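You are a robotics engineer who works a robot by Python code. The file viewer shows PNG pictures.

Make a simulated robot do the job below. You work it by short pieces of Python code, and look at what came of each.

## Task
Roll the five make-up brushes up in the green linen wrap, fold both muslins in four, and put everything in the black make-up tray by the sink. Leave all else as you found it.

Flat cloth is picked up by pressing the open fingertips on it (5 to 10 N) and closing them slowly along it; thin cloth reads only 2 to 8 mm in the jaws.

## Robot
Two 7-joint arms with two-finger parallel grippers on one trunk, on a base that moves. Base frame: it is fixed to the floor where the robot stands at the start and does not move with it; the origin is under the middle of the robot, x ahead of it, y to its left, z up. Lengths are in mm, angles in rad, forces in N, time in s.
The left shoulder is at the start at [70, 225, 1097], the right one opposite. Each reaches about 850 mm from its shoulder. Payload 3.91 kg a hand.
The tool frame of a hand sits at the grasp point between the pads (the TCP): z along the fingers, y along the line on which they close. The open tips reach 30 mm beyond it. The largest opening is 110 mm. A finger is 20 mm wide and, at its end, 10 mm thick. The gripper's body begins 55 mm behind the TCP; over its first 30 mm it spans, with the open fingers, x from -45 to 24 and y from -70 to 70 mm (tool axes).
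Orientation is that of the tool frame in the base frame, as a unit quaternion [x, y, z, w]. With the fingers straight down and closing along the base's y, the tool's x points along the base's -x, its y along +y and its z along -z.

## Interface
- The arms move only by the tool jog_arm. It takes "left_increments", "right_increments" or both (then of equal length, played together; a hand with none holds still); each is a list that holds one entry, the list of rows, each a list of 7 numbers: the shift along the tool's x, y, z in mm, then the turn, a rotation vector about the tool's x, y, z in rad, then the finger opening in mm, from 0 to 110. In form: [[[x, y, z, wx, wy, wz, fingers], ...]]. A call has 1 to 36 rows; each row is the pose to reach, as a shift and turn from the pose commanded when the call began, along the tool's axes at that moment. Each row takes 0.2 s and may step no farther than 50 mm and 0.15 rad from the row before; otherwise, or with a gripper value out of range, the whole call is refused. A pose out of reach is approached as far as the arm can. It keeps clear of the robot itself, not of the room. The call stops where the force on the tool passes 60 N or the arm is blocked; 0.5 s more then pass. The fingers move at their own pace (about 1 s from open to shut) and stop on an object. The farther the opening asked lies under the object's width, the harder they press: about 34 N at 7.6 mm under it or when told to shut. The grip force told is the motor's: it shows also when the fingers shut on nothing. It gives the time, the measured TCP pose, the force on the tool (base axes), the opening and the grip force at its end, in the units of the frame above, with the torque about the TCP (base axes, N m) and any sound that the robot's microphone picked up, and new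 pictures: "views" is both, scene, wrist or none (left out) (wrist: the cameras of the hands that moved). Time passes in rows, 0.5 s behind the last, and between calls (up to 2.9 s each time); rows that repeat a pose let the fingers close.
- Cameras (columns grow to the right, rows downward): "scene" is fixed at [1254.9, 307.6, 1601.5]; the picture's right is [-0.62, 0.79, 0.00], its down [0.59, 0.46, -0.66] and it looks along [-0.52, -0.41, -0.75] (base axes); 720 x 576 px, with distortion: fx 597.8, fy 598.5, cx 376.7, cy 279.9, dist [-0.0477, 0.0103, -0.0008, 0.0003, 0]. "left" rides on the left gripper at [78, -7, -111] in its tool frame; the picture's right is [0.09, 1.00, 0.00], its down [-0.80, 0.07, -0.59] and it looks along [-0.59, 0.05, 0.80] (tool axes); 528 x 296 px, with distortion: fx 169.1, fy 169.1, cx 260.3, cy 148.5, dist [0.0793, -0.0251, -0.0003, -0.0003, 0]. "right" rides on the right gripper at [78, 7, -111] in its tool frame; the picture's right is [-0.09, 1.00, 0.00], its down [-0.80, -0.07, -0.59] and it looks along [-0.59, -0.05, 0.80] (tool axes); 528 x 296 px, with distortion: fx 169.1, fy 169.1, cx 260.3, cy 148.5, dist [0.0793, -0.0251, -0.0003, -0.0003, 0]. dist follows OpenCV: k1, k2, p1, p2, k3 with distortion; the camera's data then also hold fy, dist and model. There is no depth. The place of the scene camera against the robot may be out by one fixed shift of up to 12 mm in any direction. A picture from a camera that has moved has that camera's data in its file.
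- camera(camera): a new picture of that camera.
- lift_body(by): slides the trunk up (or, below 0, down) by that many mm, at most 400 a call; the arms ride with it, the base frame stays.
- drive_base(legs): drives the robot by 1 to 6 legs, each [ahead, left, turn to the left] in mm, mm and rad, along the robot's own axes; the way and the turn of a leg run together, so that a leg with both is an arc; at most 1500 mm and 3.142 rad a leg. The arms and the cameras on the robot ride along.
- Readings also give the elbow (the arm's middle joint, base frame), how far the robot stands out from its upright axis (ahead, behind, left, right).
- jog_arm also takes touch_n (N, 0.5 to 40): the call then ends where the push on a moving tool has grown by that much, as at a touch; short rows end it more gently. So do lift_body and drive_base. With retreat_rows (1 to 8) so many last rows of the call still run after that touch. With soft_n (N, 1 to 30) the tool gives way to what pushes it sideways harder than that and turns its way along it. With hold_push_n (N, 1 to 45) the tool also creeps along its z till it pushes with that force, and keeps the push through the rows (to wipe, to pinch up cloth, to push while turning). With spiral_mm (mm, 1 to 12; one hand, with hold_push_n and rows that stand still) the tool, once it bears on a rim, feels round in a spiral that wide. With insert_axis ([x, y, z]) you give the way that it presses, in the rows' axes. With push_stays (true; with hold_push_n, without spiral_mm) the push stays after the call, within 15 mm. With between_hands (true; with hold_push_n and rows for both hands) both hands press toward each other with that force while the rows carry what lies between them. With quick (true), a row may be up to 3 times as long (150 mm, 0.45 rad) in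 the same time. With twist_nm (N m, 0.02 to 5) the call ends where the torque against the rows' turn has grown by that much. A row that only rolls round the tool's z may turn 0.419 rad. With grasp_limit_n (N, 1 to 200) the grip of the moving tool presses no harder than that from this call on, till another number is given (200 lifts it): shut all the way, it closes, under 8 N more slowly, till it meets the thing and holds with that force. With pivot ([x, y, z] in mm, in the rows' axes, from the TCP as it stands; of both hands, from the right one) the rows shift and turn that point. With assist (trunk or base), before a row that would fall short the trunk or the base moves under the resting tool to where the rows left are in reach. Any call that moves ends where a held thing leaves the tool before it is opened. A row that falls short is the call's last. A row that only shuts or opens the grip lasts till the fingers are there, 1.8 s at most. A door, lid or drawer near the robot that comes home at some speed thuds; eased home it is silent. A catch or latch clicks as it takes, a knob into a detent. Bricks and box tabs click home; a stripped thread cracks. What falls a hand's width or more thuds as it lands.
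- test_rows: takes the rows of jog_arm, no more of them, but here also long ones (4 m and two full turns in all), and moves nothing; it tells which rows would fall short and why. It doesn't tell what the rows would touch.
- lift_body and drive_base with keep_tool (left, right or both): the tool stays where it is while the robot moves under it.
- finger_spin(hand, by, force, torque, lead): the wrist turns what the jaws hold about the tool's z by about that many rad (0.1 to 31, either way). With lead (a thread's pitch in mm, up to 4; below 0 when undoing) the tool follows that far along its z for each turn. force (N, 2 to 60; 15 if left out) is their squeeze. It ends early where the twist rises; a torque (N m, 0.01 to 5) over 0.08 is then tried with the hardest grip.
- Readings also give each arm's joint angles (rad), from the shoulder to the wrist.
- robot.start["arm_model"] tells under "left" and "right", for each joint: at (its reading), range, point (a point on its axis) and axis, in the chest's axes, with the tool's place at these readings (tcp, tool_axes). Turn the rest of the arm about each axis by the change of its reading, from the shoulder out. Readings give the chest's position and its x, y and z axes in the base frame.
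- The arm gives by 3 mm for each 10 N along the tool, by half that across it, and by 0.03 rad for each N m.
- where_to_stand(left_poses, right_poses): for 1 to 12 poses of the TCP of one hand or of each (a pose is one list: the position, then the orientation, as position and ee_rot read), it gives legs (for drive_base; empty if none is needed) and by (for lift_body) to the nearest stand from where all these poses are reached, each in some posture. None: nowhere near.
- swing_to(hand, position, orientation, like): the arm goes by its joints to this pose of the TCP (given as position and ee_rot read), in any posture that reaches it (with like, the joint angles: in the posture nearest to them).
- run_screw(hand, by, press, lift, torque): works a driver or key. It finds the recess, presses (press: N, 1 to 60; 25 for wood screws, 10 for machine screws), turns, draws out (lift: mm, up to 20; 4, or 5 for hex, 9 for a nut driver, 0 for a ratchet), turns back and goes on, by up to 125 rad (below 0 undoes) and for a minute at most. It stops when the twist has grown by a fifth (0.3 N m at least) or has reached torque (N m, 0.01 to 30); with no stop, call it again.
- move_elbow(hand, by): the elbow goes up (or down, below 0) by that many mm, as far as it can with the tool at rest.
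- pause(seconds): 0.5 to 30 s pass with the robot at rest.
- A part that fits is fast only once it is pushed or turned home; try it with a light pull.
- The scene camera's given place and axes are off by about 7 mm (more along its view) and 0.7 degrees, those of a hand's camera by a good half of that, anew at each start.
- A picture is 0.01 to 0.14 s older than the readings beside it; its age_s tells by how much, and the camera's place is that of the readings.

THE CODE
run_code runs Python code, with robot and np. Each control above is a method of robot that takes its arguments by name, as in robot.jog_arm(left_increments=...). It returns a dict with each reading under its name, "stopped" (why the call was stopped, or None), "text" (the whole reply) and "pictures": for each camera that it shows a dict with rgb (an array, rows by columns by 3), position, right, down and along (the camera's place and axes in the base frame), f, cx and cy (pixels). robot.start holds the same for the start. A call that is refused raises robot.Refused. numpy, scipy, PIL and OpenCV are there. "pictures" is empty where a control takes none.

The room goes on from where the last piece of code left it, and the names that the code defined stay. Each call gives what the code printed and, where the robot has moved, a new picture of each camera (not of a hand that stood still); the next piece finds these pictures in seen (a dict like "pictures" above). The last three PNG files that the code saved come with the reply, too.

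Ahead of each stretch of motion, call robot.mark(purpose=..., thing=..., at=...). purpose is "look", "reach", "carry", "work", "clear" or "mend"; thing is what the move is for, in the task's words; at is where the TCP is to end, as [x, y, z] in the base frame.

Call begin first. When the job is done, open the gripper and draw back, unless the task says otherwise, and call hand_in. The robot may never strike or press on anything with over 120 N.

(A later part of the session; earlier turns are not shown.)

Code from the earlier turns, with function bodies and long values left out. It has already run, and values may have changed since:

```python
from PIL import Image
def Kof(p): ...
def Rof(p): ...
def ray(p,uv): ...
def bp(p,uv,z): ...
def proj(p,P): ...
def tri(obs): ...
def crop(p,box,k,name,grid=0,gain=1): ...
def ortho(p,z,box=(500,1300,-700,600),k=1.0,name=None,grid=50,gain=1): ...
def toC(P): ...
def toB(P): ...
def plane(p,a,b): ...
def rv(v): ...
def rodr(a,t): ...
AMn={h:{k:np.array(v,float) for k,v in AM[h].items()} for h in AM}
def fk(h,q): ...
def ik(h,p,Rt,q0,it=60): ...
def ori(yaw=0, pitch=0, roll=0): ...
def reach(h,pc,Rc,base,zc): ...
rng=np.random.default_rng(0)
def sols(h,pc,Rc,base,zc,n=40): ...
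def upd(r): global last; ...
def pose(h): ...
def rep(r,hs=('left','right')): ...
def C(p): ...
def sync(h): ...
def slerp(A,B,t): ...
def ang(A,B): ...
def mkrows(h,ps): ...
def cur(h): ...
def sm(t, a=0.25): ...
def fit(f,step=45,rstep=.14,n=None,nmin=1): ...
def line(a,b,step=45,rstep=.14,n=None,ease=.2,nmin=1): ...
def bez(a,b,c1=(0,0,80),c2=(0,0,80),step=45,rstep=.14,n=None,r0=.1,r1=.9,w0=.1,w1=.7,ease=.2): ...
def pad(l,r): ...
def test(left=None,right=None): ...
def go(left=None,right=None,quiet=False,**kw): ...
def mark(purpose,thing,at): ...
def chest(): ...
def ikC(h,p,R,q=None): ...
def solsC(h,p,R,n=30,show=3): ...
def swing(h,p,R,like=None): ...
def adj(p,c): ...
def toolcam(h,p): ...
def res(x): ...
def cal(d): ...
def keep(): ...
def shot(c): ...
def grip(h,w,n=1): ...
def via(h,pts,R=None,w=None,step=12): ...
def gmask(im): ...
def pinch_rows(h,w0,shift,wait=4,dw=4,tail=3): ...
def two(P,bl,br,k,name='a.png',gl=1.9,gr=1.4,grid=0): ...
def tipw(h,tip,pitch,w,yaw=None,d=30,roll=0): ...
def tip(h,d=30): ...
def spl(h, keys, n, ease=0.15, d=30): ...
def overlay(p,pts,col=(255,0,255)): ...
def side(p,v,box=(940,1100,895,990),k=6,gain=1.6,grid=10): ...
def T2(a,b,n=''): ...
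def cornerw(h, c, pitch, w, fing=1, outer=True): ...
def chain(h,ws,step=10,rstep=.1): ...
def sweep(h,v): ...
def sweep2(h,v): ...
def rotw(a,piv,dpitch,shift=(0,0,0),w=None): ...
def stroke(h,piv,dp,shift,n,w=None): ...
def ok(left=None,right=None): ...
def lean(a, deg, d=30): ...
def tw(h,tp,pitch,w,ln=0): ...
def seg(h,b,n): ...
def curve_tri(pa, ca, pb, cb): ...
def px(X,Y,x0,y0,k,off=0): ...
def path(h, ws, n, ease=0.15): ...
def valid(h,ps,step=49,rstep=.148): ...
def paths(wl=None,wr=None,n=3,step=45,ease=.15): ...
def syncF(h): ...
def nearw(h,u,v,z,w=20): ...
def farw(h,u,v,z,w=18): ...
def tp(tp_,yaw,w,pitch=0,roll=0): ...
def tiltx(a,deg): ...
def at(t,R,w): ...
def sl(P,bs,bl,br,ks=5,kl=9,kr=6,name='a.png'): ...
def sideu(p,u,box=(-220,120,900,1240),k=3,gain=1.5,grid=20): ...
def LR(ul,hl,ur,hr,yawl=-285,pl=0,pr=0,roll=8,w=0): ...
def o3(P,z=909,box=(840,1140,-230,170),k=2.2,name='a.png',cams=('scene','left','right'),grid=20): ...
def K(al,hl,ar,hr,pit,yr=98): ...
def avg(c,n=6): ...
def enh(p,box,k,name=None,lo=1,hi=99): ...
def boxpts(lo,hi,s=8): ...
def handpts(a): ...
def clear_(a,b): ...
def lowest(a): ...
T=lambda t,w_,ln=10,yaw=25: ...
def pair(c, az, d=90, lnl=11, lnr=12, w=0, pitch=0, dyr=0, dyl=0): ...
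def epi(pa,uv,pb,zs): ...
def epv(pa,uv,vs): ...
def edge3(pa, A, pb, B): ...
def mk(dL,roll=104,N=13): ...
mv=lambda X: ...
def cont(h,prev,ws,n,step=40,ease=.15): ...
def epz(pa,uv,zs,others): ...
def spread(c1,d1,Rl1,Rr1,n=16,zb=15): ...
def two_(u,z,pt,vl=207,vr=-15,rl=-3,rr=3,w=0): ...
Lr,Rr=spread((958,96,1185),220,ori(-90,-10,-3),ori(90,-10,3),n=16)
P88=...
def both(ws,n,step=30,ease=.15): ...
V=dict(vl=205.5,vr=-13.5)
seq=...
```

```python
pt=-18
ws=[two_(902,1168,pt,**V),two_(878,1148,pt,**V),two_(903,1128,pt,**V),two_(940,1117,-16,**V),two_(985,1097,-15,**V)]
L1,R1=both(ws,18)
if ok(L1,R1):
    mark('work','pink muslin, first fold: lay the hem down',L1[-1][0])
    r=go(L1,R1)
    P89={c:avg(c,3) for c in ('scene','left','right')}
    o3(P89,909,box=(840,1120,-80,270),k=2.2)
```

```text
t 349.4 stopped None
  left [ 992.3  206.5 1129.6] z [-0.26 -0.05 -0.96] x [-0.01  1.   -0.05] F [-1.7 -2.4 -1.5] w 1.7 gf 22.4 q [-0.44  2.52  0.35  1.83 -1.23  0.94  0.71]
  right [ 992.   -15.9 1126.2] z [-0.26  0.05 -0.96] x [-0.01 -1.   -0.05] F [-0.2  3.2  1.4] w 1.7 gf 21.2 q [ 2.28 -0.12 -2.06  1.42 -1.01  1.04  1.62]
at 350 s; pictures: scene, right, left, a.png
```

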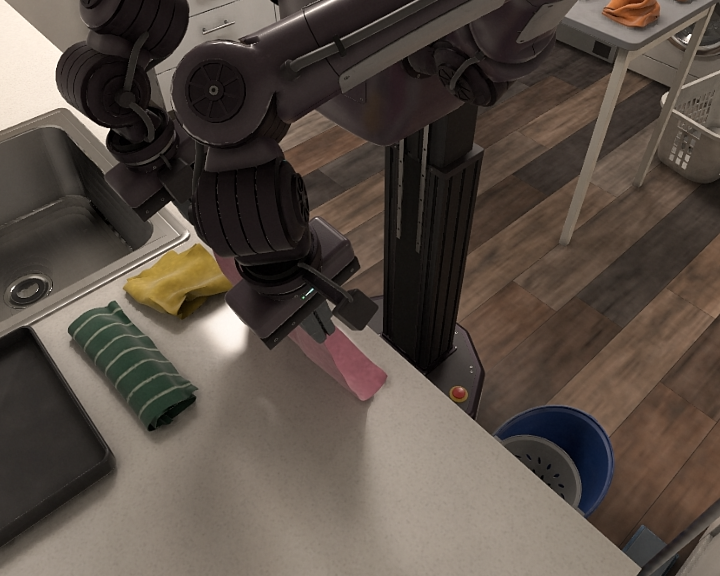

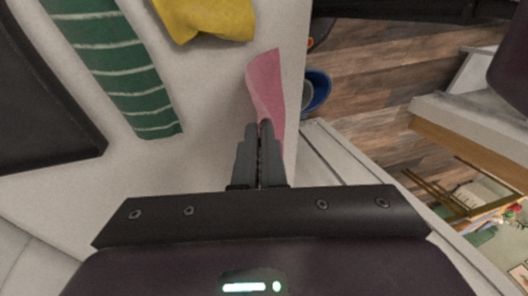

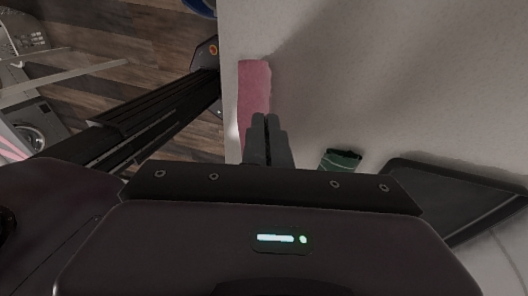

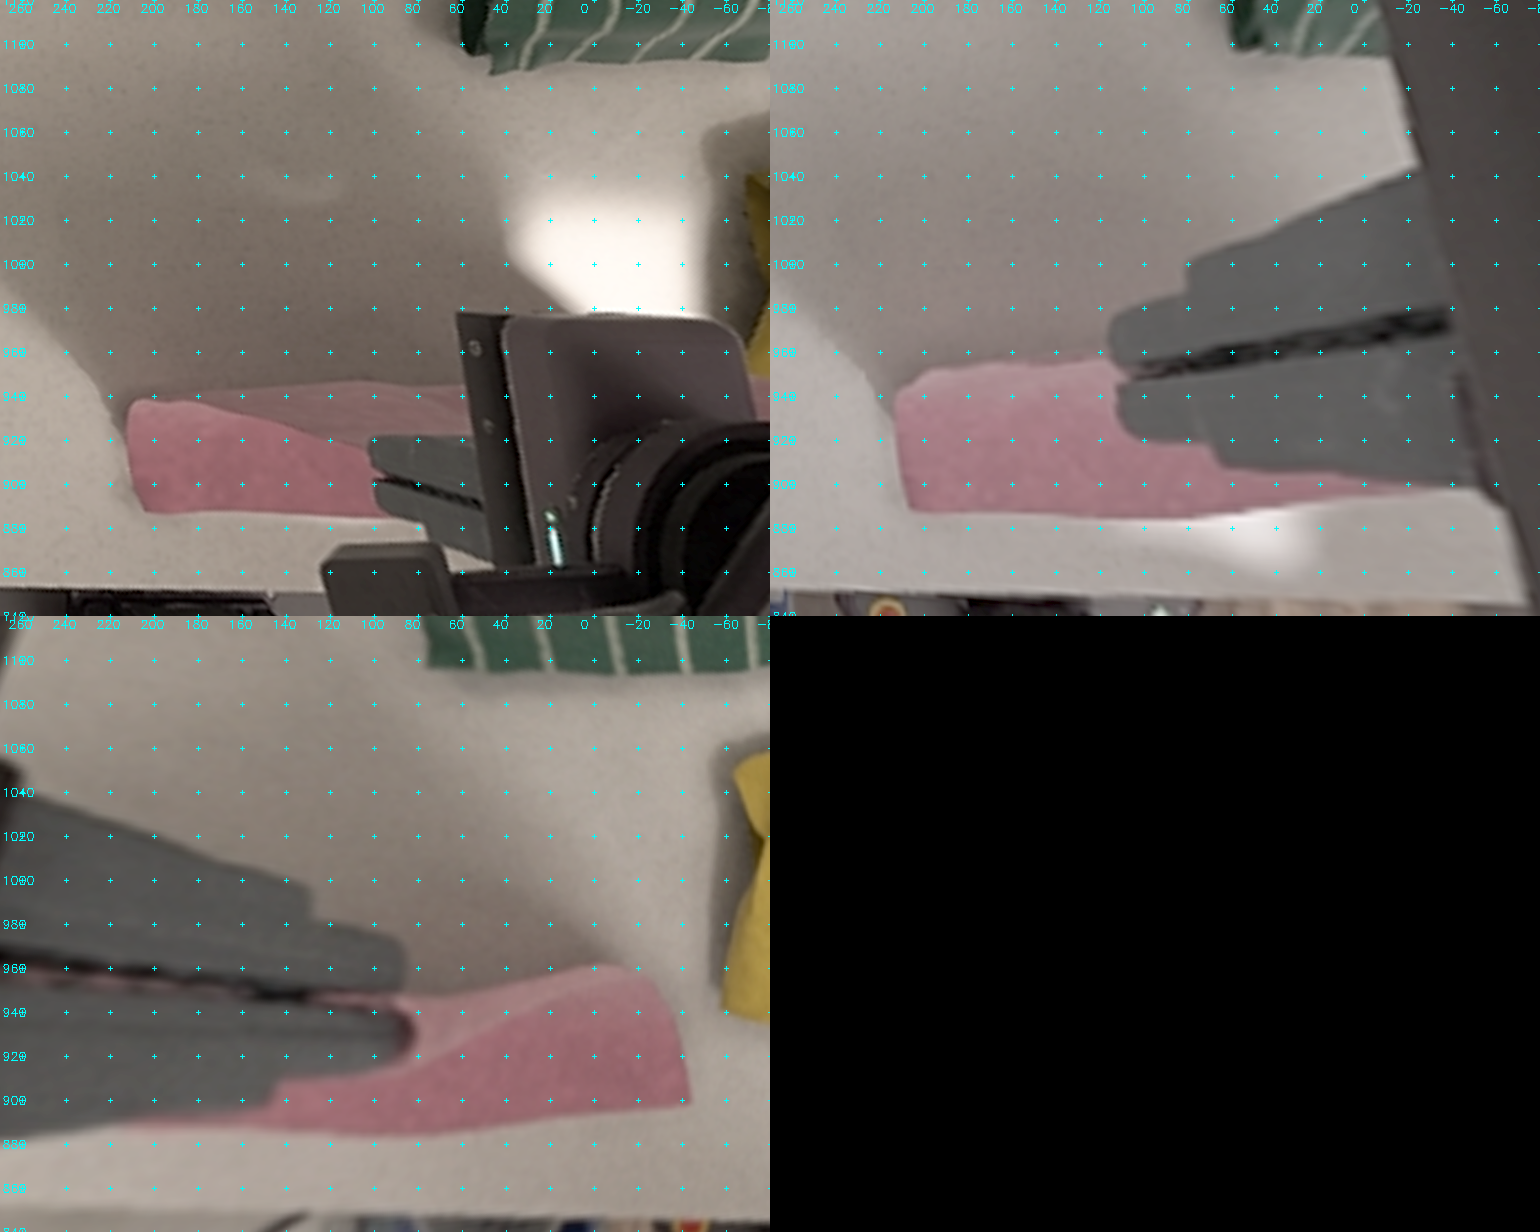

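```python
V=dict(vl=202.5,vr=-16.5)
ws=[two_(1012,1091,-14,**V),two_(1033,1062,-11,**V),two_(1042,1028,-6,**V)]
L1,R1=both(ws,8)
if ok(L1,R1):
    mark('work','pink muslin, first fold: lay the lower half out',L1[-1][0])
    r=go(L1,R1)
    P90={c:avg(c,3) for c in ('scene','left','right')}
    o3(P90,909,box=(840,1120,-80,270),k=2.2)
```

```text
t 351.7 stopped None
  left [1045.   203.3 1060.1] z [-0.11 -0.05 -0.99] x [ 0.    1.   -0.05] F [-1.  -2.3 -1.1] w 1.7 gf 22.6 q [-0.68  2.4   0.5   1.76 -1.13  0.64  0.78]
  right [1044.4  -18.3 1057.6] z [-0.11  0.06 -0.99] x [ 0.   -1.   -0.06] F [-0.4  3.5  1.1] w 1.7 gf 20.9 q [ 2.17 -0.16 -2.17  1.37 -0.9   0.82  1.62]
at 352 s; pictures: scene, right, left, a.png
```

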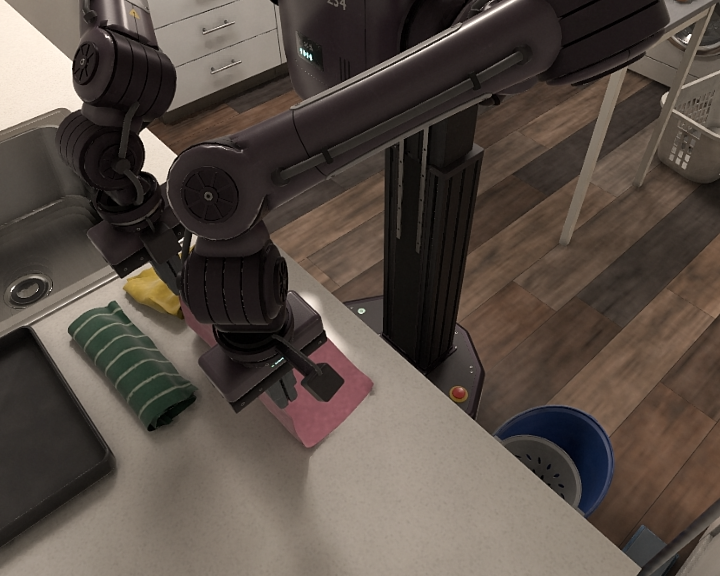

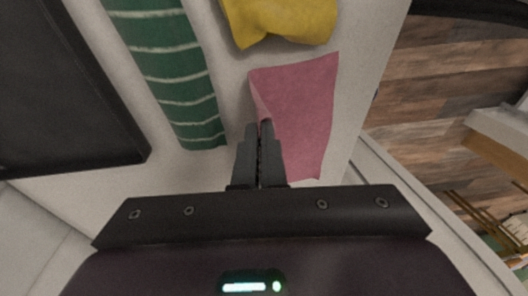

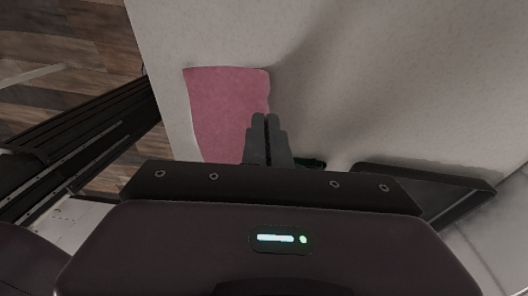

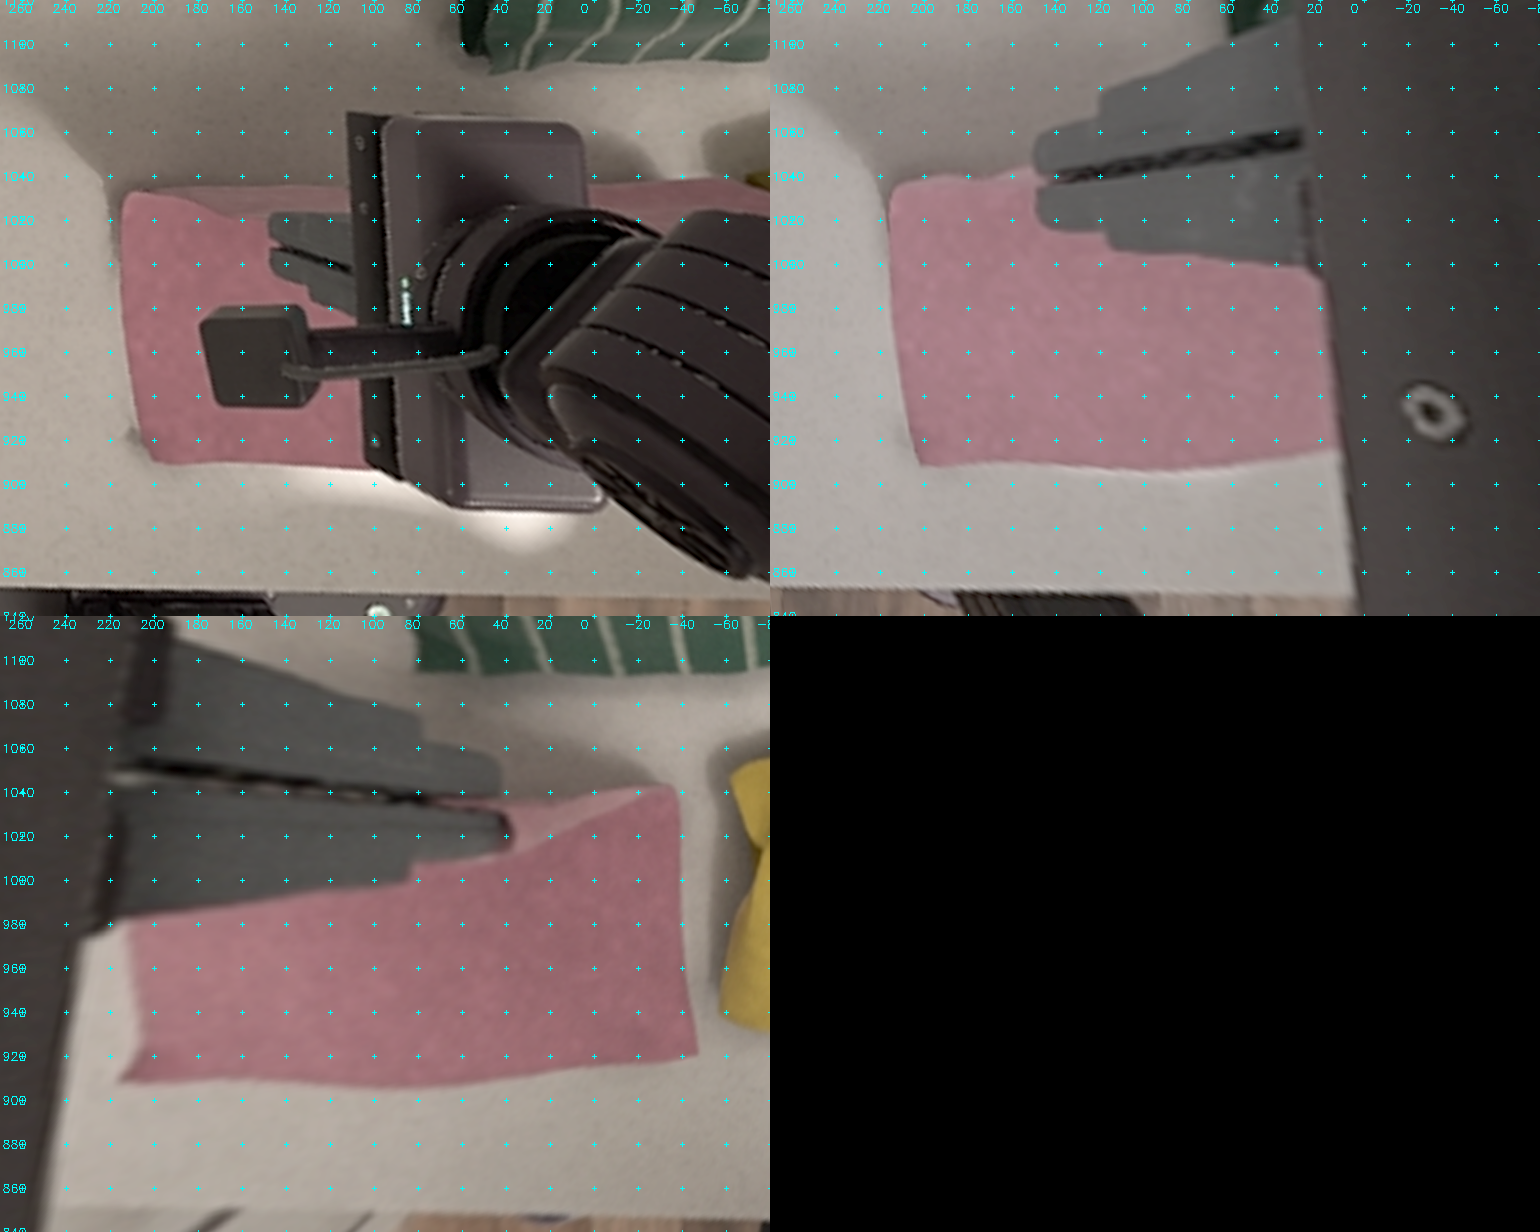

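```python
def tw2(u,z,pt,vl,vr,sk=0,w=0): return tp((u-sk,vl,z),-90,w,pt,-3),tp((u+sk,vr,z),90,w,pt,3)
ws=[tw2(1016,1018,2,200,-19,1),tw2(986,991,12,197,-22,2),tw2(959,957,22,194,-25,3),tw2(943,930,27,192.5,-26.5,4),tw2(939,919,28,192.5,-26.5,4)]
L1,R1=both(ws,14)
if ok(L1,R1):
    mark('work','pink muslin, first fold: upper half over the lower',L1[-1][0])
    r=go(L1,R1)
    P91={c:avg(c,3) for c in ('scene','left','right')}
    o3(P91,911,box=(840,1120,-80,270),k=2.2)
```

```text
t 354.8 stopped None
  left [918.8 194.2 948.2] z [ 0.47 -0.05 -0.88] x [ 0.03  1.   -0.04] F [-0.2 -3.7  1.1] w 1.7 gf 22.8 q [-0.73  1.04  0.57  2.48 -1.23 -0.6   0.34]
  right [928.4 -28.7 948.3] z [ 0.47  0.06 -0.88] x [ 0.03 -1.   -0.05] F [1.4 3.9 7.8] w 1.7 gf 21.2 q [ 1.96 -0.26 -2.03  1.97 -1.16 -0.29  2.18]
at 355 s; pictures: scene, right, left, a.png
```

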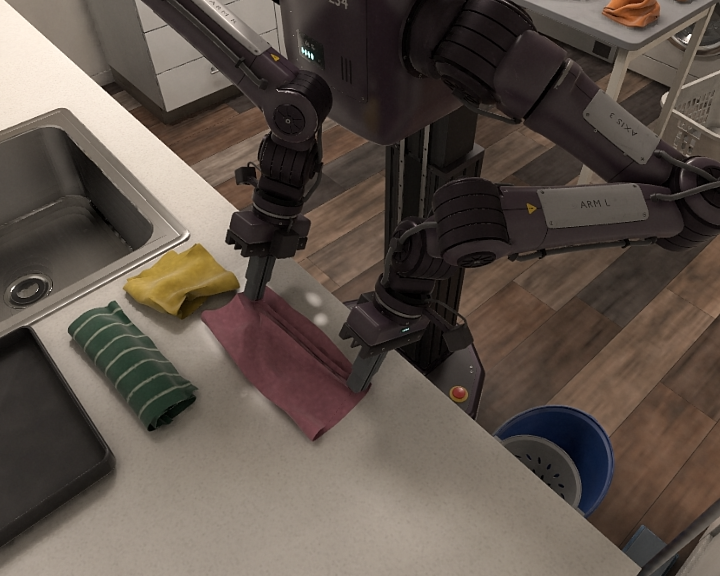

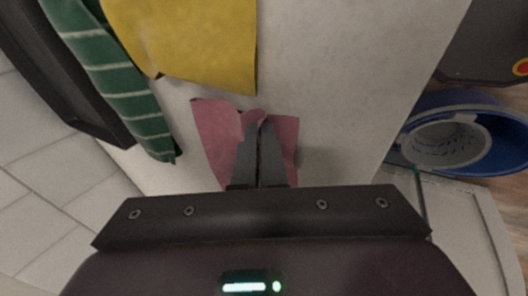

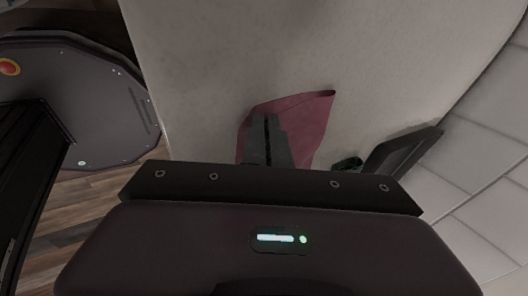

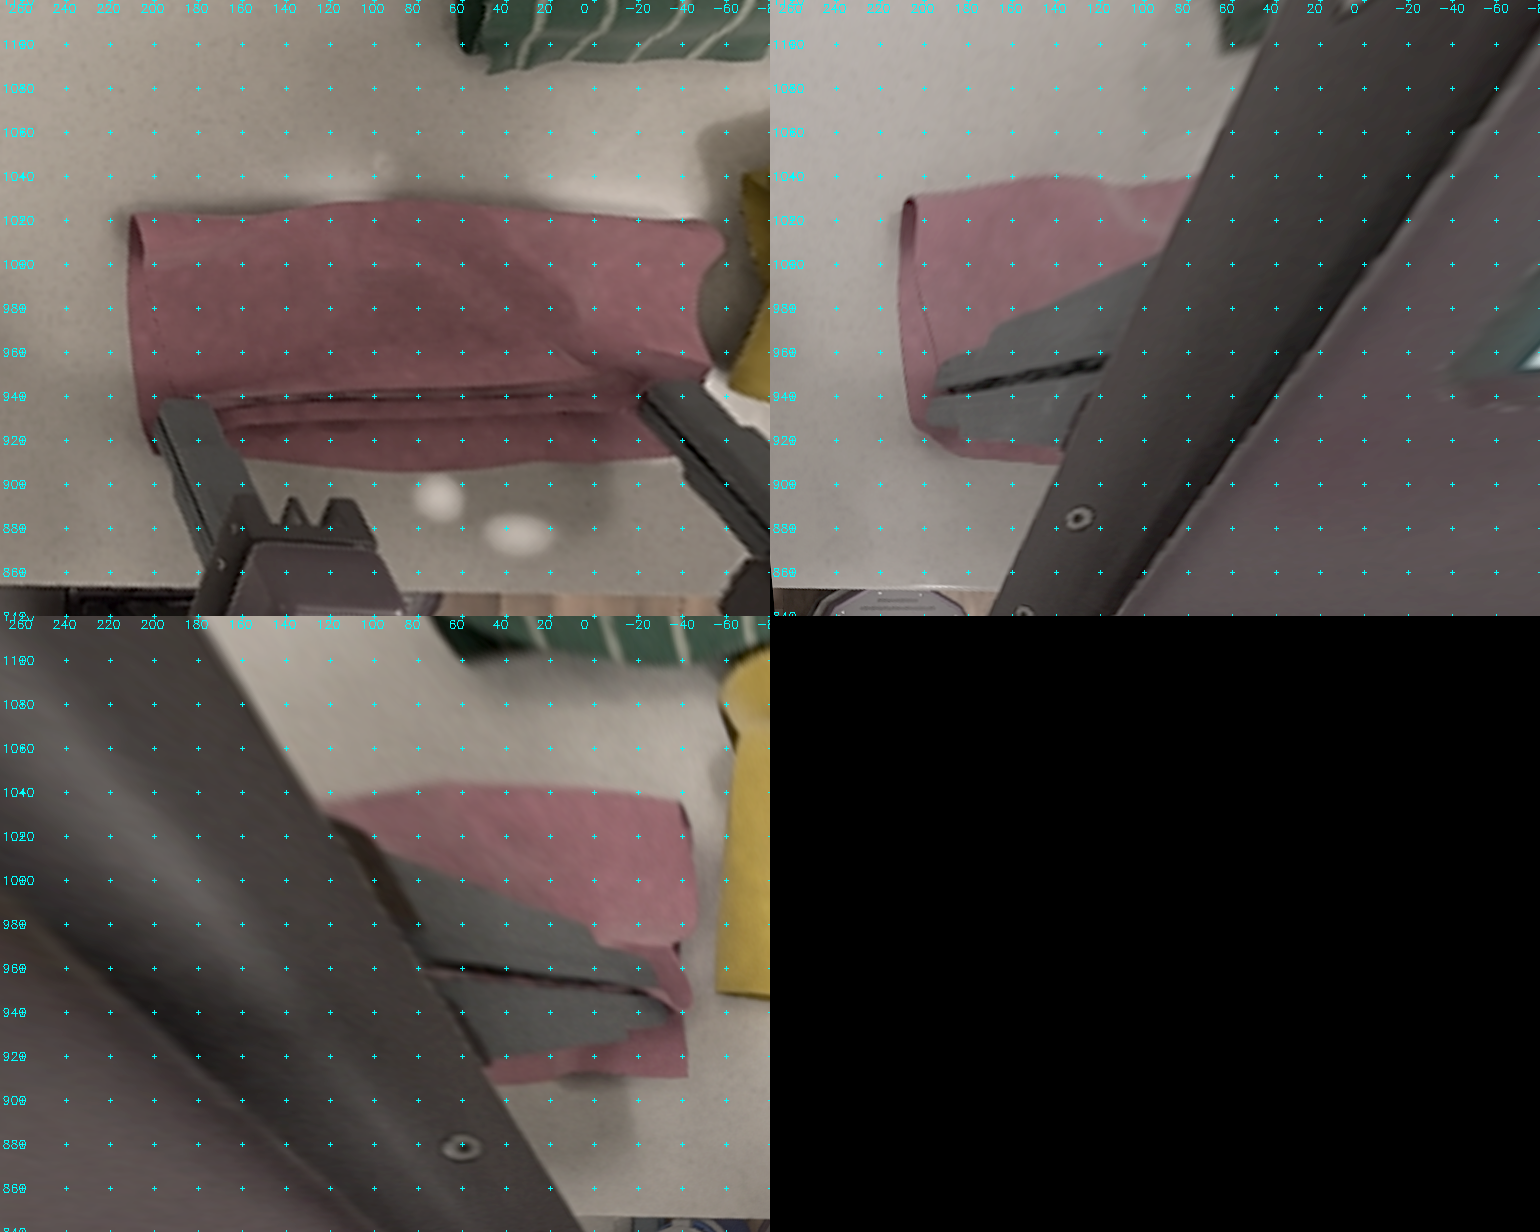

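```python
sl(P91,(190,270,300,360),None,(180,85,310,175),ks=7,kr=7,name='a.png')
sl(P91,(290,340,390,450),(225,80,345,170),None,ks=7,kl=7,name='b.png')
```

```text
at 355 s; pictures: a.png, b.png
```

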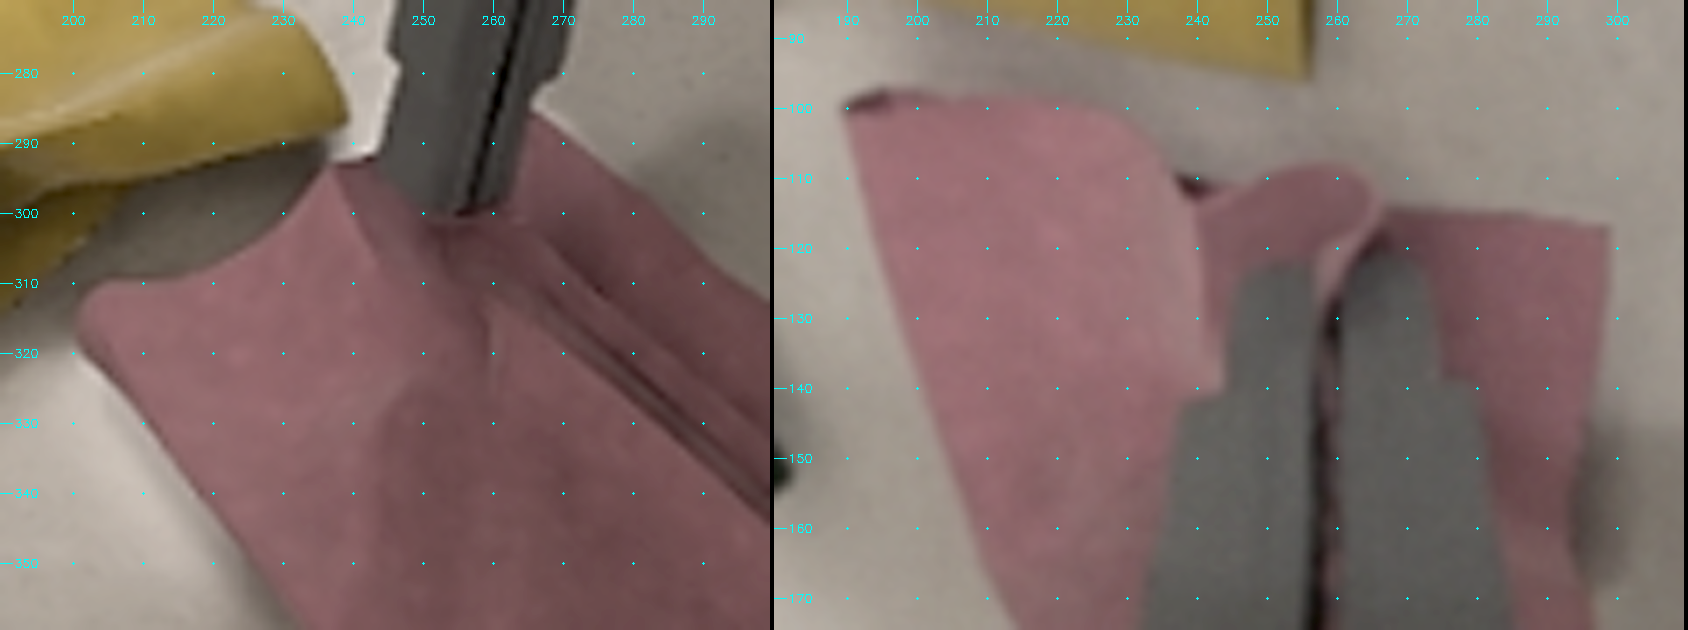

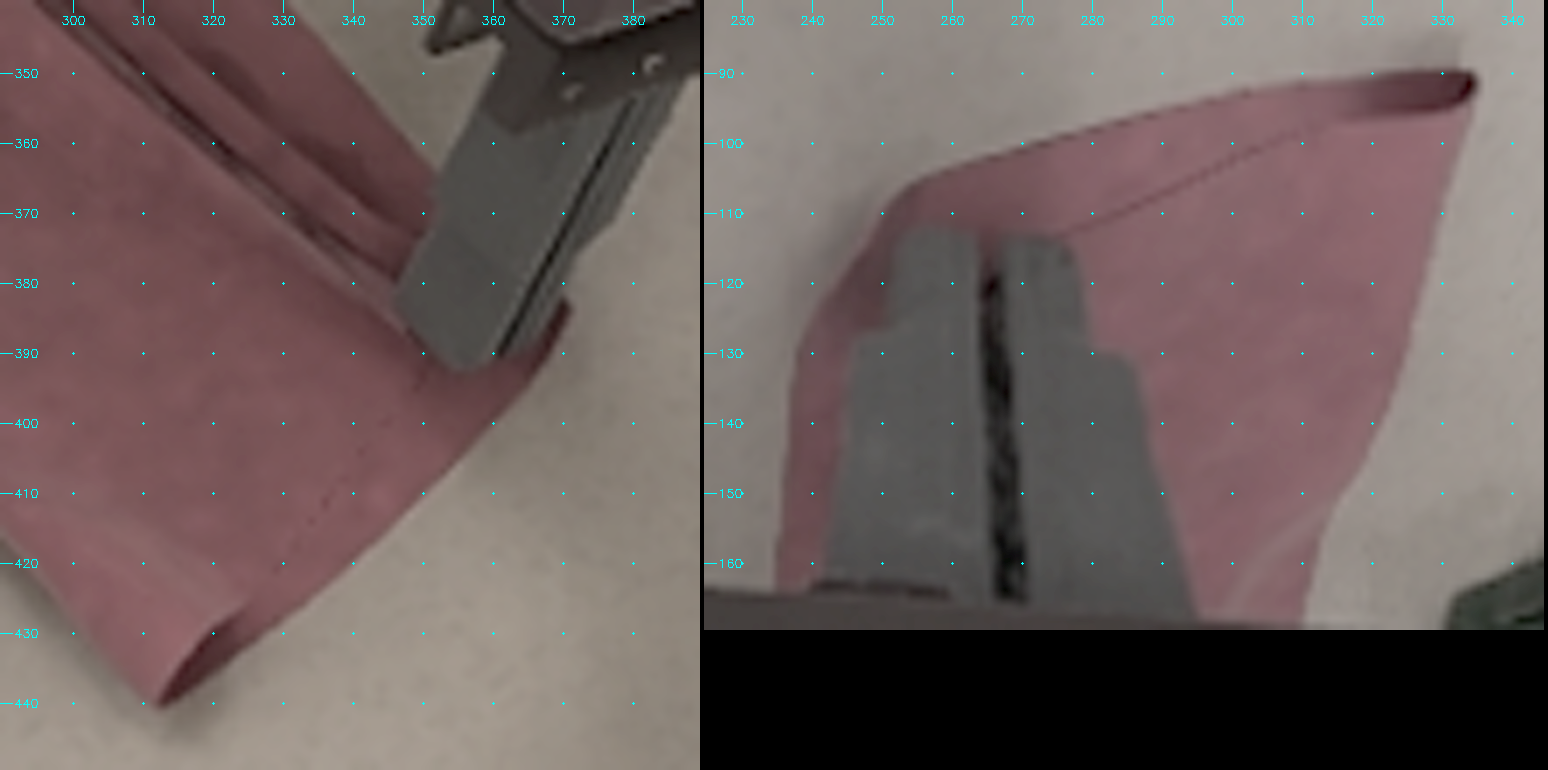

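```python
def rel():
    a=[tw2(937,921,28,191.5,-25.5,2)]
    a[0]=(a[0][0],tp((936,-25.5,925),90,0,28,3))
    l0,r0=a[0]
    l1=(l0[0]+np.array([-2,0,4.]),l0[1],18);r1=(r0[0]+np.array([-2,0,2.]),r0[1],18)
    l2=(l1[0]-28*l1[1][:,2]+np.array([-4,0,0.]),l1[1],24);r2=(r1[0]-28*r1[1][:,2]+np.array([-4,0,0.]),r1[1],24)
    return (l0,r0),(l1,r1),(l2,r2)
A0,A1,A2=rel()
for dyr,dyl,lnr,lnl in ((0,0,10,10),(15,0,10,10),(25,0,10,10),(25,15,10,10),(35,15,10,10),(15,0,5,12),(25,0,5,12)):
    hr=lean(tp((914,80,945),dyr,28),lnr);hl=lean(tp((1012,80,945),-180+dyl,40),lnl)
    pr=lean(tp((914,80,911),dyr,28),lnr);pl=lean(tp((1012,80,911),-180+dyl,40),lnl)
    ur=lean(tp((935,70,1060),dyr+10,0),lnr);ul=lean(tp((1032,85,1060),-170+dyl,0),lnl)
    ml=tp((985,165,975),-135,34,8,0);mr=tp((905,20,975),55,26,12,3)
    print(dyr,dyl,lnr,lnl,clear_(pl,pr).round(),ok([A0[0],A1[0],A2[0],ml,hl,pl,ul],[A0[1],A1[1],A2[1],mr,hr,pr,ur]))
```

```text
TEST: left hand would fall short: row 3 (row 3: joint 4, 5 at its end (1 is at the shoulder); short by 18.0 mm and 0.0 rad; another posture of the arm reaches the last pose; with assist the robot looks for a place from which the rows are in reach)
right hand would fall short: row 5, 6, 7 (row 5: joint 5, 7 at its end (1 is at the shoulder); short by 31.0 mm and 0.454 rad; no clear posture reaches the last pose from here; it does with the base 71.0 mm ahead and 71.0 to the left; it does with the tool turned by [0.367, 0.367, 0.07] rad about the base axes; with assist the robot looks for a place from which the rows are in reach)
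0 0 10 10 35.0 False
TEST: left hand would fall short: row 3 (row 3: joint 4, 5 at its end (1 is at the shoulder); short by 18.0 mm and 0.0 rad; another posture of the arm reaches the last pose; with assist the robot looks for a place from which the rows are in reach)
right hand would fall short: row 5, 6, 7 (row 5: joint 5, 7 at its end (1 is at the shoulder); short by 10.0 mm and 0.122 rad; another posture of the arm reaches the last pose; with assist the robot looks for a place from which the rows are in reach)
15 0 10 10 30.0 False
TEST: left hand would fall short: row 3 (row 3: joint 4, 5 at its end (1 is at the shoulder); short by 18.0 mm and 0.0 rad; another posture of the arm reaches the last pose; with assist the robot looks for a place from which the rows are in reach)
25 0 10 10 27.0 False
TEST: left hand would fall short: row 3 (row 3: joint 4, 5 at its end (1 is at the shoulder); short by 18.0 mm and 0.0 rad; another posture of the arm reaches the last pose; with assist the robot looks for a place from which the rows are in reach)
25 15 10 10 28.0 False
TEST: left hand would fall short: row 3 (row 3: joint 4, 5 at its end (1 is at the shoulder); short by 18.0 mm and 0.0 rad; another posture of the arm reaches the last pose; with assist the robot looks for a place from which the rows are in reach)
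35 15 10 10 25.0 False
TEST: left hand would fall short: row 3, 6 (row 3: joint 4, 5 at its end (1 is at the shoulder); short by 18.0 mm and 0.0 rad; another posture of the arm reaches the last pose; with assist the robot looks for a place from which the rows are in reach)
right hand would fall short: row 5 (row 5: joint 5, 7 at its end (1 is at the shoulder); short by 4.0 mm and 0.052 rad; another posture of the arm reaches the last pose; with assist the robot looks for a place from which the rows are in reach)
15 0 5 12 26.0 False
TEST: left hand would fall short: row 3, 6 (row 3: joint 4, 5 at its end (1 is at the shoulder); short by 18.0 mm and 0.0 rad; another posture of the arm reaches the last pose; with assist the robot looks for a place from which the rows are in reach)
25 0 5 12 24.0 False
at 355 s; pictures: scene
```

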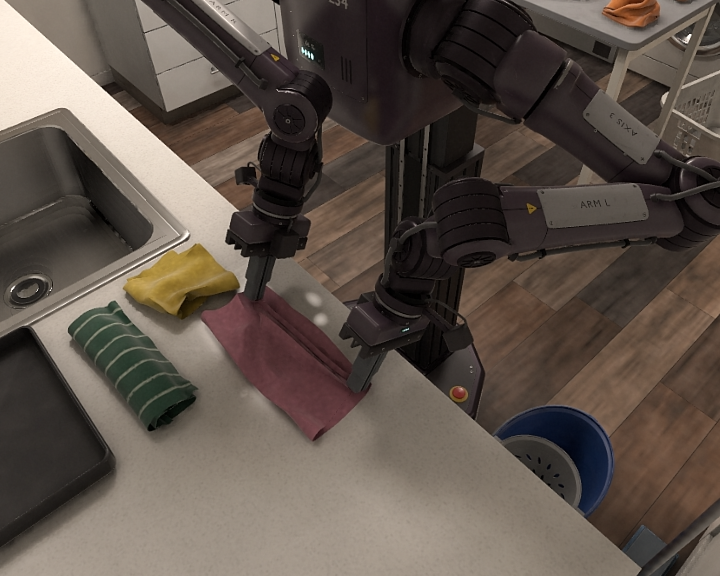

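```python
def rel():
    l0=tp((936,191.5,921),-90,0,27,-3);r0=tp((937,-25.5,925),90,0,28,3)
    l1=tp((934,191.5,925),-90,18,25,-3);r1=tp((934,-25.5,927),90,18,28,3)
    l2=tp((924,191.5,952),-90,24,12,-3);r2=tp((920,-25.5,954),90,24,22,3)
    return (l0,r0),(l1,r1),(l2,r2)
A0,A1,A2=rel()
for dyr,dyl,lnr,lnl in ((0,0,10,10),(0,0,5,12),(0,0,0,15),(-15,0,5,12),(15,0,5,12),(0,0,0,20),(0,0,-4,22)):
    hr=lean(tp((1014,80,945),180+dyr,40),lnr);hl=lean(tp((918,80,945),dyl,28),lnl)
    pr=lean(tp((1014,80,911),180+dyr,40),lnr);pl=lean(tp((918,80,911),dyl,28),lnl)
    ur=lean(tp((1034,55,1060),170+dyr,0),lnr);ul=lean(tp((940,72,1060),-10+dyl,0),lnl)
    ml=tp((915,140,975),-45,28,8,0);mr=tp((980,20,975),135,34,5,3)
    print(dyr,dyl,lnr,lnl,clear_(pl,pr).round(),ok([A0[0],A1[0],A2[0],ml,hl,pl,ul],[A0[1],A1[1],A2[1],mr,hr,pr,ur]))
```

```text
TEST: left hand would fall short: row 7 (row 7: the arm would meet the other arm; short by 14.0 mm and 0.017 rad; another posture of the arm reaches the last pose; with assist the robot looks for a place from which the rows are in reach)
right hand would fall short: row 5, 6, 7 (row 5: the arm would meet the robot's body; short by 27.0 mm and 0.279 rad; no clear posture reaches the last pose from here; it does with the base 100.0 mm ahead and 0.0 to the left; it does with the tool turned by [0.244, -0.087, -0.052] rad about the base axes; with assist the robot looks for a place from which the rows are in reach)
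0 0 10 10 33.0 False
TEST: right hand would fall short: row 5, 6, 7 (row 5: the arm would meet the robot's body; short by 25.0 mm and 0.262 rad; no clear posture reaches the last pose from here; it does with the base 100.0 mm ahead and 0.0 to the left; it does with the tool turned by [0.244, -0.087, -0.017] rad about the base axes; with assist the robot looks for a place from which the rows are in reach)
0 0 5 12 29.0 False
TEST: right hand would fall short: row 5, 6, 7 (row 5: the arm would meet the robot's body; short by 19.0 mm and 0.209 rad; no clear posture reaches the last pose from here; it does with the base 100.0 mm ahead and 0.0 to the left; it does with the tool turned by [0.244, -0.087, 0.0] rad about the base axes; with assist the robot looks for a place from which the rows are in reach)
0 0 0 15 26.0 False
TEST: right hand would fall short: row 5, 6, 7 (row 5: the arm would meet the robot's body; short by 20.0 mm and 0.14 rad; no clear posture reaches the last pose from here; it does with the base 100.0 mm ahead and 0.0 to the left; it does with the tool turned by [0.209, -0.14, -0.017] rad about the base axes; with assist the robot looks for a place from which the rows are in reach)
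-15 0 5 12 24.0 False
TEST: left hand would fall short: row 7 (row 7: the arm would meet the other arm; short by 4.0 mm and 0.0 rad; another posture of the arm reaches the last pose; with assist the robot looks for a place from which the rows are in reach)
right hand would fall short: row 5, 6, 7 (row 5: the arm would meet the robot's body; short by 25.0 mm and 0.332 rad; no clear posture reaches the last pose from here; it does with the base 100.0 mm ahead and 0.0 to the left; it does with the tool turned by [0.262, -0.017, -0.017] rad about the base axes; with assist the robot looks for a place from which the rows are in reach)
15 0 5 12 24.0 False
TEST: left hand would fall short: row 5, 6, 7 (row 5: joint 4 at its end (1 is at the shoulder); short by 48.0 mm and 0.576 rad; the last pose is in reach with the trunk moved by -100.0 mm; with assist the robot looks for a place from which the rows are in reach)
right hand would fall short: row 5, 6, 7 (row 5: the arm would meet the robot's body; short by 19.0 mm and 0.209 rad; no clear posture reaches the last pose from here; it does with the base 100.0 mm ahead and 0.0 to the left; it does with the tool turned by [0.244, -0.087, 0.0] rad about the base axes; with assist the robot looks for a place from which the rows are in reach)
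0 0 0 20 34.0 False
TEST: left hand would fall short: row 5, 6, 7 (row 5: joint 1, 4 at its end (1 is at the shoulder); short by 50.0 mm and 0.611 rad; the last pose is in reach with the trunk moved by -100.0 mm; with assist the robot looks for a place from which the rows are in reach)
right hand would fall short: row 5, 6, 7 (row 5: the arm would meet the robot's body; short by 19.0 mm and 0.209 rad; the last pose is in reach with the trunk moved by 100.0 mm; with assist the robot looks for a place from which the rows are in reach)
0 0 -4 22 30.0 False
at 355 s; pictures: scene
```

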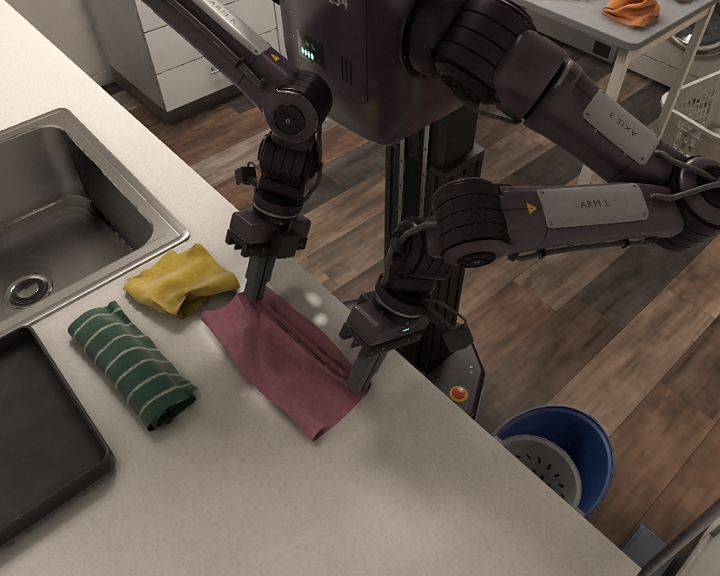

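```python
def reachable(h,a,n=14):
    c,A=chest();m=AMn[h];best=None
    for i in range(n):
        q,k=ik(h,A.T@(np.array(a[0],float)-c),A.T@a[1],rng.uniform(m['range'][:,0],m['range'][:,1]))
        if k:
            mg=np.minimum(q-m['range'][:,0],m['range'][:,1]-q).min()
            if best is None or mg>best[0]: best=(mg,q)
    return best
print(chest()[0])
import time;t0=time.time()
for vc in (3,-125):
  for u,z,pt in ((1410,1045,45),(1410,1045,55),(1390,1045,40),(1360,985,38),(1360,985,45),(1312,922,30),(1312,922,36),(1250,922,22)):
    l,r_=pair((u,vc,z),90,92,pitch=pt)
    bl,br=reachable('left',l),reachable('right',r_)
    print(vc,u,z,pt,'L',None if bl is None else (round(bl[0],2),bl[1][3].round(2)),'R',None if br is None else (round(br[0],2),br[1][3].round(2)),lowest(l),lowest(r_))
print(time.time()-t0)
```

```text
[ 576.07 -110.53 1255.1 ]
3 1410 1045 45 L (np.float64(0.69), np.float64(0.72)) R None [1305.   89. 1051.] [1305.  -84. 1051.]
3 1410 1045 55 L (np.float64(0.86), np.float64(0.93)) R (np.float64(0.24), np.float64(0.47)) [1305.   89. 1033.] [1306.  -84. 1032.]
3 1390 1045 40 L (np.float64(0.58), np.float64(0.7)) R (np.float64(0.08), np.float64(0.19)) [1286.   89. 1060.] [1286.  -84. 1060.]
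3 1360 985 38 L (np.float64(0.74), np.float64(0.93)) R (np.float64(0.18), np.float64(0.3)) [1256.   89. 1004.] [1257.  -84. 1003.]
3 1360 985 45 L (np.float64(0.68), np.float64(1.03)) R (np.float64(0.33), np.float64(0.61)) [1255.   89.  991.] [1255.  -84.  991.]
3 1312 922 30 L (np.float64(0.49), np.float64(1.01)) R (np.float64(0.24), np.float64(0.44)) [1212.   89.  955.] [1212.  -84.  955.]
3 1312 922 36 L (np.float64(0.72), np.float64(1.12)) R (np.float64(0.35), np.float64(0.67)) [1209.   89.  945.] [1209.  -84.  944.]
3 1250 922 22 L (np.float64(0.31), np.float64(1.14)) R (np.float64(0.36), np.float64(0.75)) [1156.   89.  969.] [1156.  -84.  968.]
-125 1410 1045 45 L (np.float64(0.38), np.float64(0.55)) R (np.float64(0.48), np.float64(0.59)) [1305.  -39. 1051.] [1305. -212. 1051.]
-125 1410 1045 55 L (np.float64(0.56), np.float64(0.8)) R (np.float64(0.66), np.float64(0.84)) [1305.  -39. 1033.] [1306. -212. 1032.]
-125 1390 1045 40 L (np.float64(0.41), np.float64(0.45)) R (np.float64(0.46), np.float64(0.6)) [1286.  -39. 1060.] [1286. -212. 1060.]
-125 1360 985 38 L (np.float64(0.5), np.float64(0.71)) R (np.float64(0.44), np.float64(0.84)) [1256.  -39. 1004.] [1257. -212. 1003.]
-125 1360 985 45 L (np.float64(0.63), np.float64(0.9)) R (np.float64(0.72), np.float64(0.96)) [1255.  -39.  991.] [1255. -212.  991.]
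-125 1312 922 30 L (np.float64(0.37), np.float64(0.91)) R (np.float64(0.54), np.float64(0.85)) [1212.  -39.  955.] [1212. -212.  955.]
-125 1312 922 36 L (np.float64(0.62), np.float64(1.0)) R (np.float64(0.68), np.float64(1.02)) [1209.  -39.  945.] [1209. -212.  944.]
-125 1250 922 22 L (np.float64(0.54), np.float64(1.08)) R (np.float64(0.38), np.float64(1.07)) [1156.  -39.  969.] [1156. -212.  968.]
3.7790744304656982
at 355 s; pictures: none, as the robot has not moved
```

```python
l_,r_=paths([A0[0]],[A0[1]],n=2,step=10)
l2=[A1[0]]*2;r2=[A1[1]]*2
l3=line(A1[0],A2[0],n=4);r3=line(A1[1],A2[1],n=4)
Lx=l_+l2+l3;Rx=r_+r2+r3
if valid('left',Lx) and valid('right',Rx) and ok(Lx,Rx):
    mark('clear','pink muslin, let the corners go',Lx[-1][0])
    r=go(Lx,Rx)
    P92={c:avg(c,4) for c in ('scene','left','right')}
    o3(P92,911,box=(840,1120,-80,270),k=2.2)
```

```text
t 357.6 stopped None
  left [917.3 193.1 982.6] z [ 0.21 -0.05 -0.98] x [ 0.01  1.   -0.05] F [-0.3  0.4 -0.1] w 23.1 gf 0.1 q [-0.57  1.57  0.52  2.42 -1.36 -0.17  0.82]
  right [908.3 -28.6 981.9] z [ 0.37  0.05 -0.93] x [ 0.02 -1.   -0.05] F [0.6 0.6 0. ] w 22.8 gf 0.0 q [ 2.   -0.18 -1.9   2.02 -1.2  -0.13  2.16]
at 358 s; pictures: scene, right, left, a.png
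```

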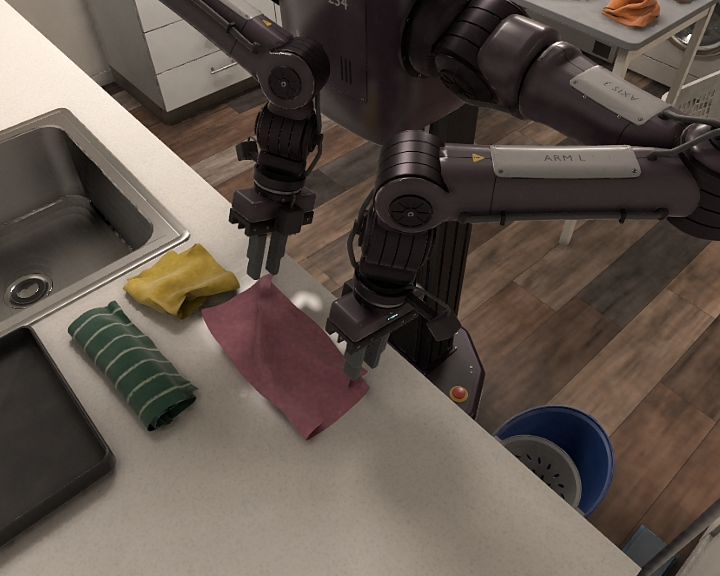

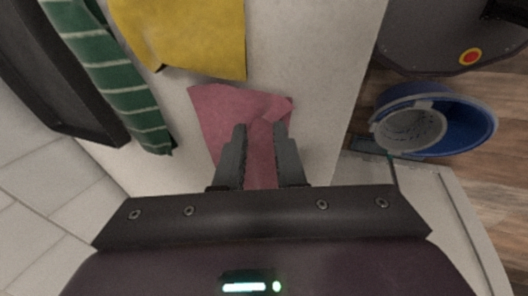

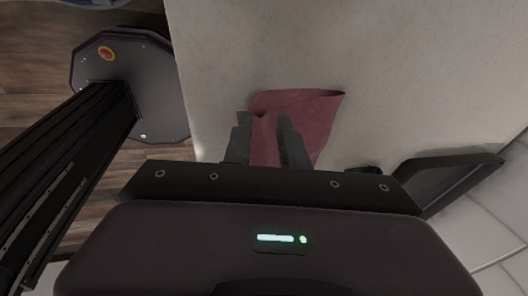

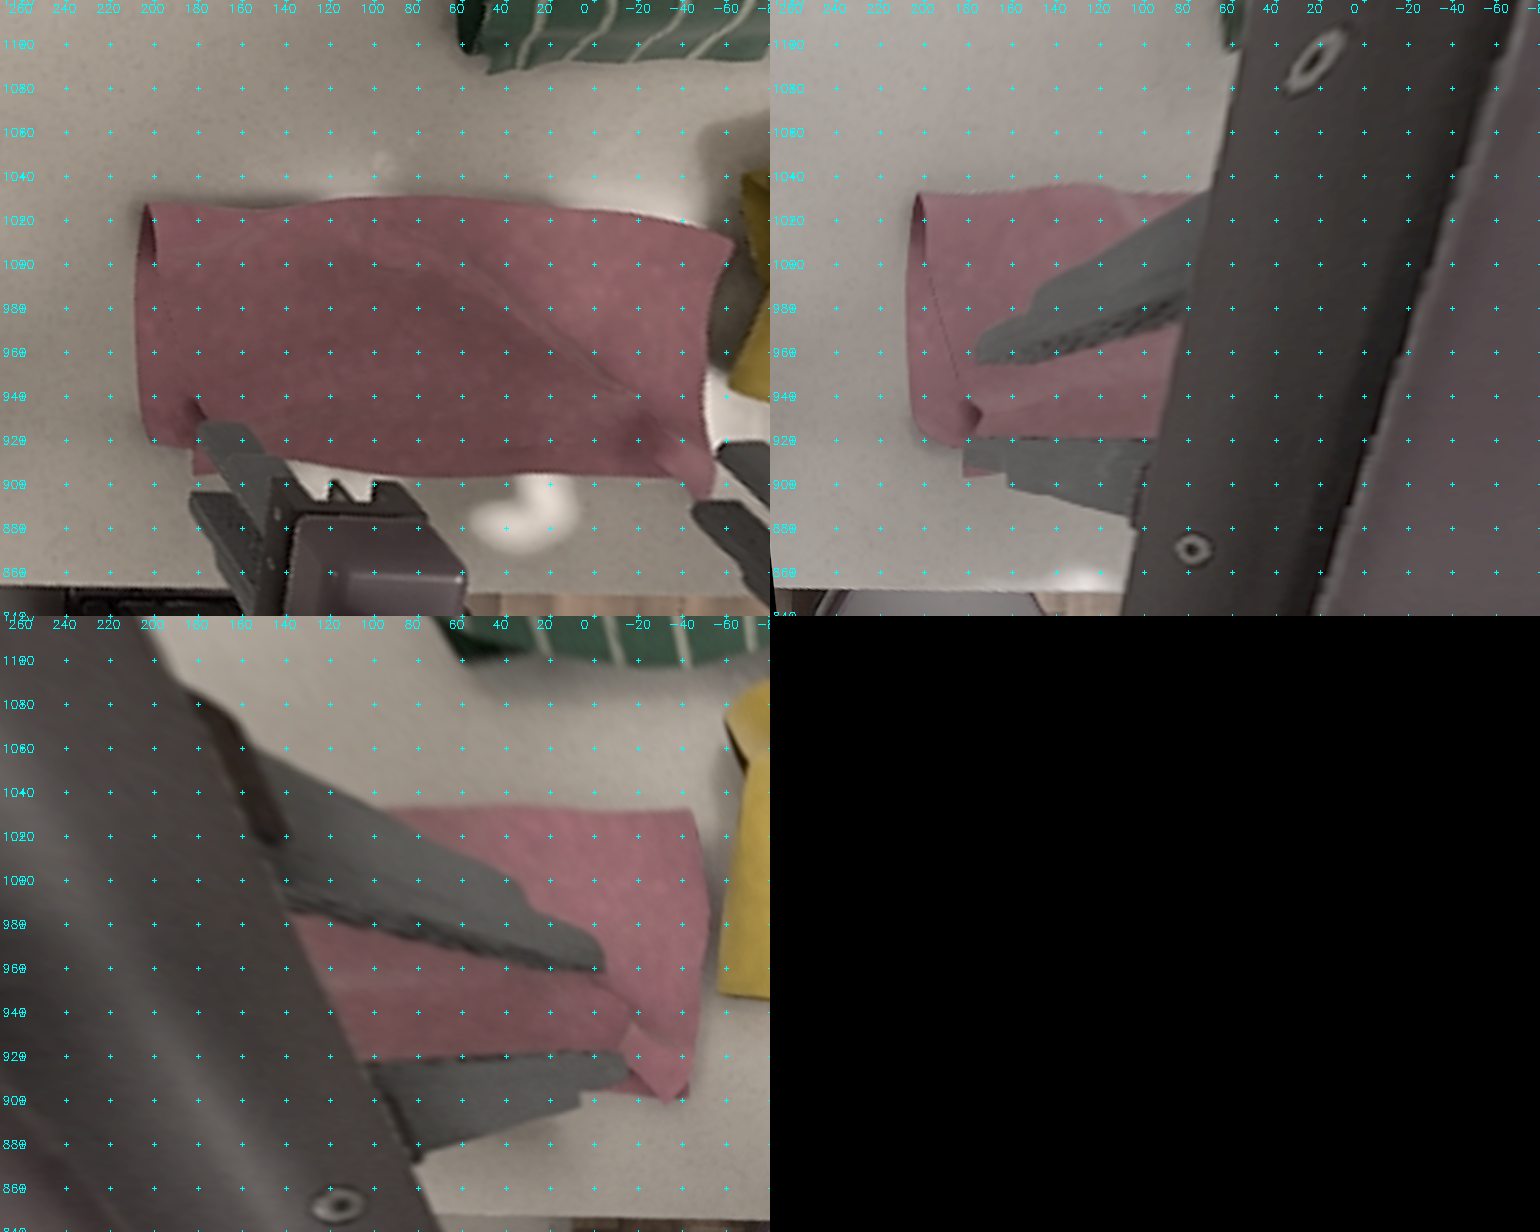

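```python
S=avg('scene',16);Lc=avg('left',12);Rc=avg('right',12)
def stretch(im,lo=2,hi=98,mask=None):
    g=im[...,0].astype(float)*.6+im[...,1]*.2+im[...,2]*.2
    m=(im[...,0].astype(float)>1.25*im[...,1]) if mask is None else mask
    a,b=np.percentile(g[m],[lo,hi]);return np.clip((g-a)/(b-a)*255,0,255).astype(np.uint8)
o=ortho(S,911,box=(880,1050,-70,230),k=5,grid=20,gain=1.3)
Image.fromarray(np.vstack([o,np.repeat(stretch(o)[...,None],3,2)])).save('a.png')
sl({'scene':S,'left':Lc,'right':Rc},(320,355,385,420),(230,80,300,160),(235,85,305,185),ks=8,kl=8,kr=7,name='b.png')
```

```text
at 358 s; pictures: a.png, b.png
```

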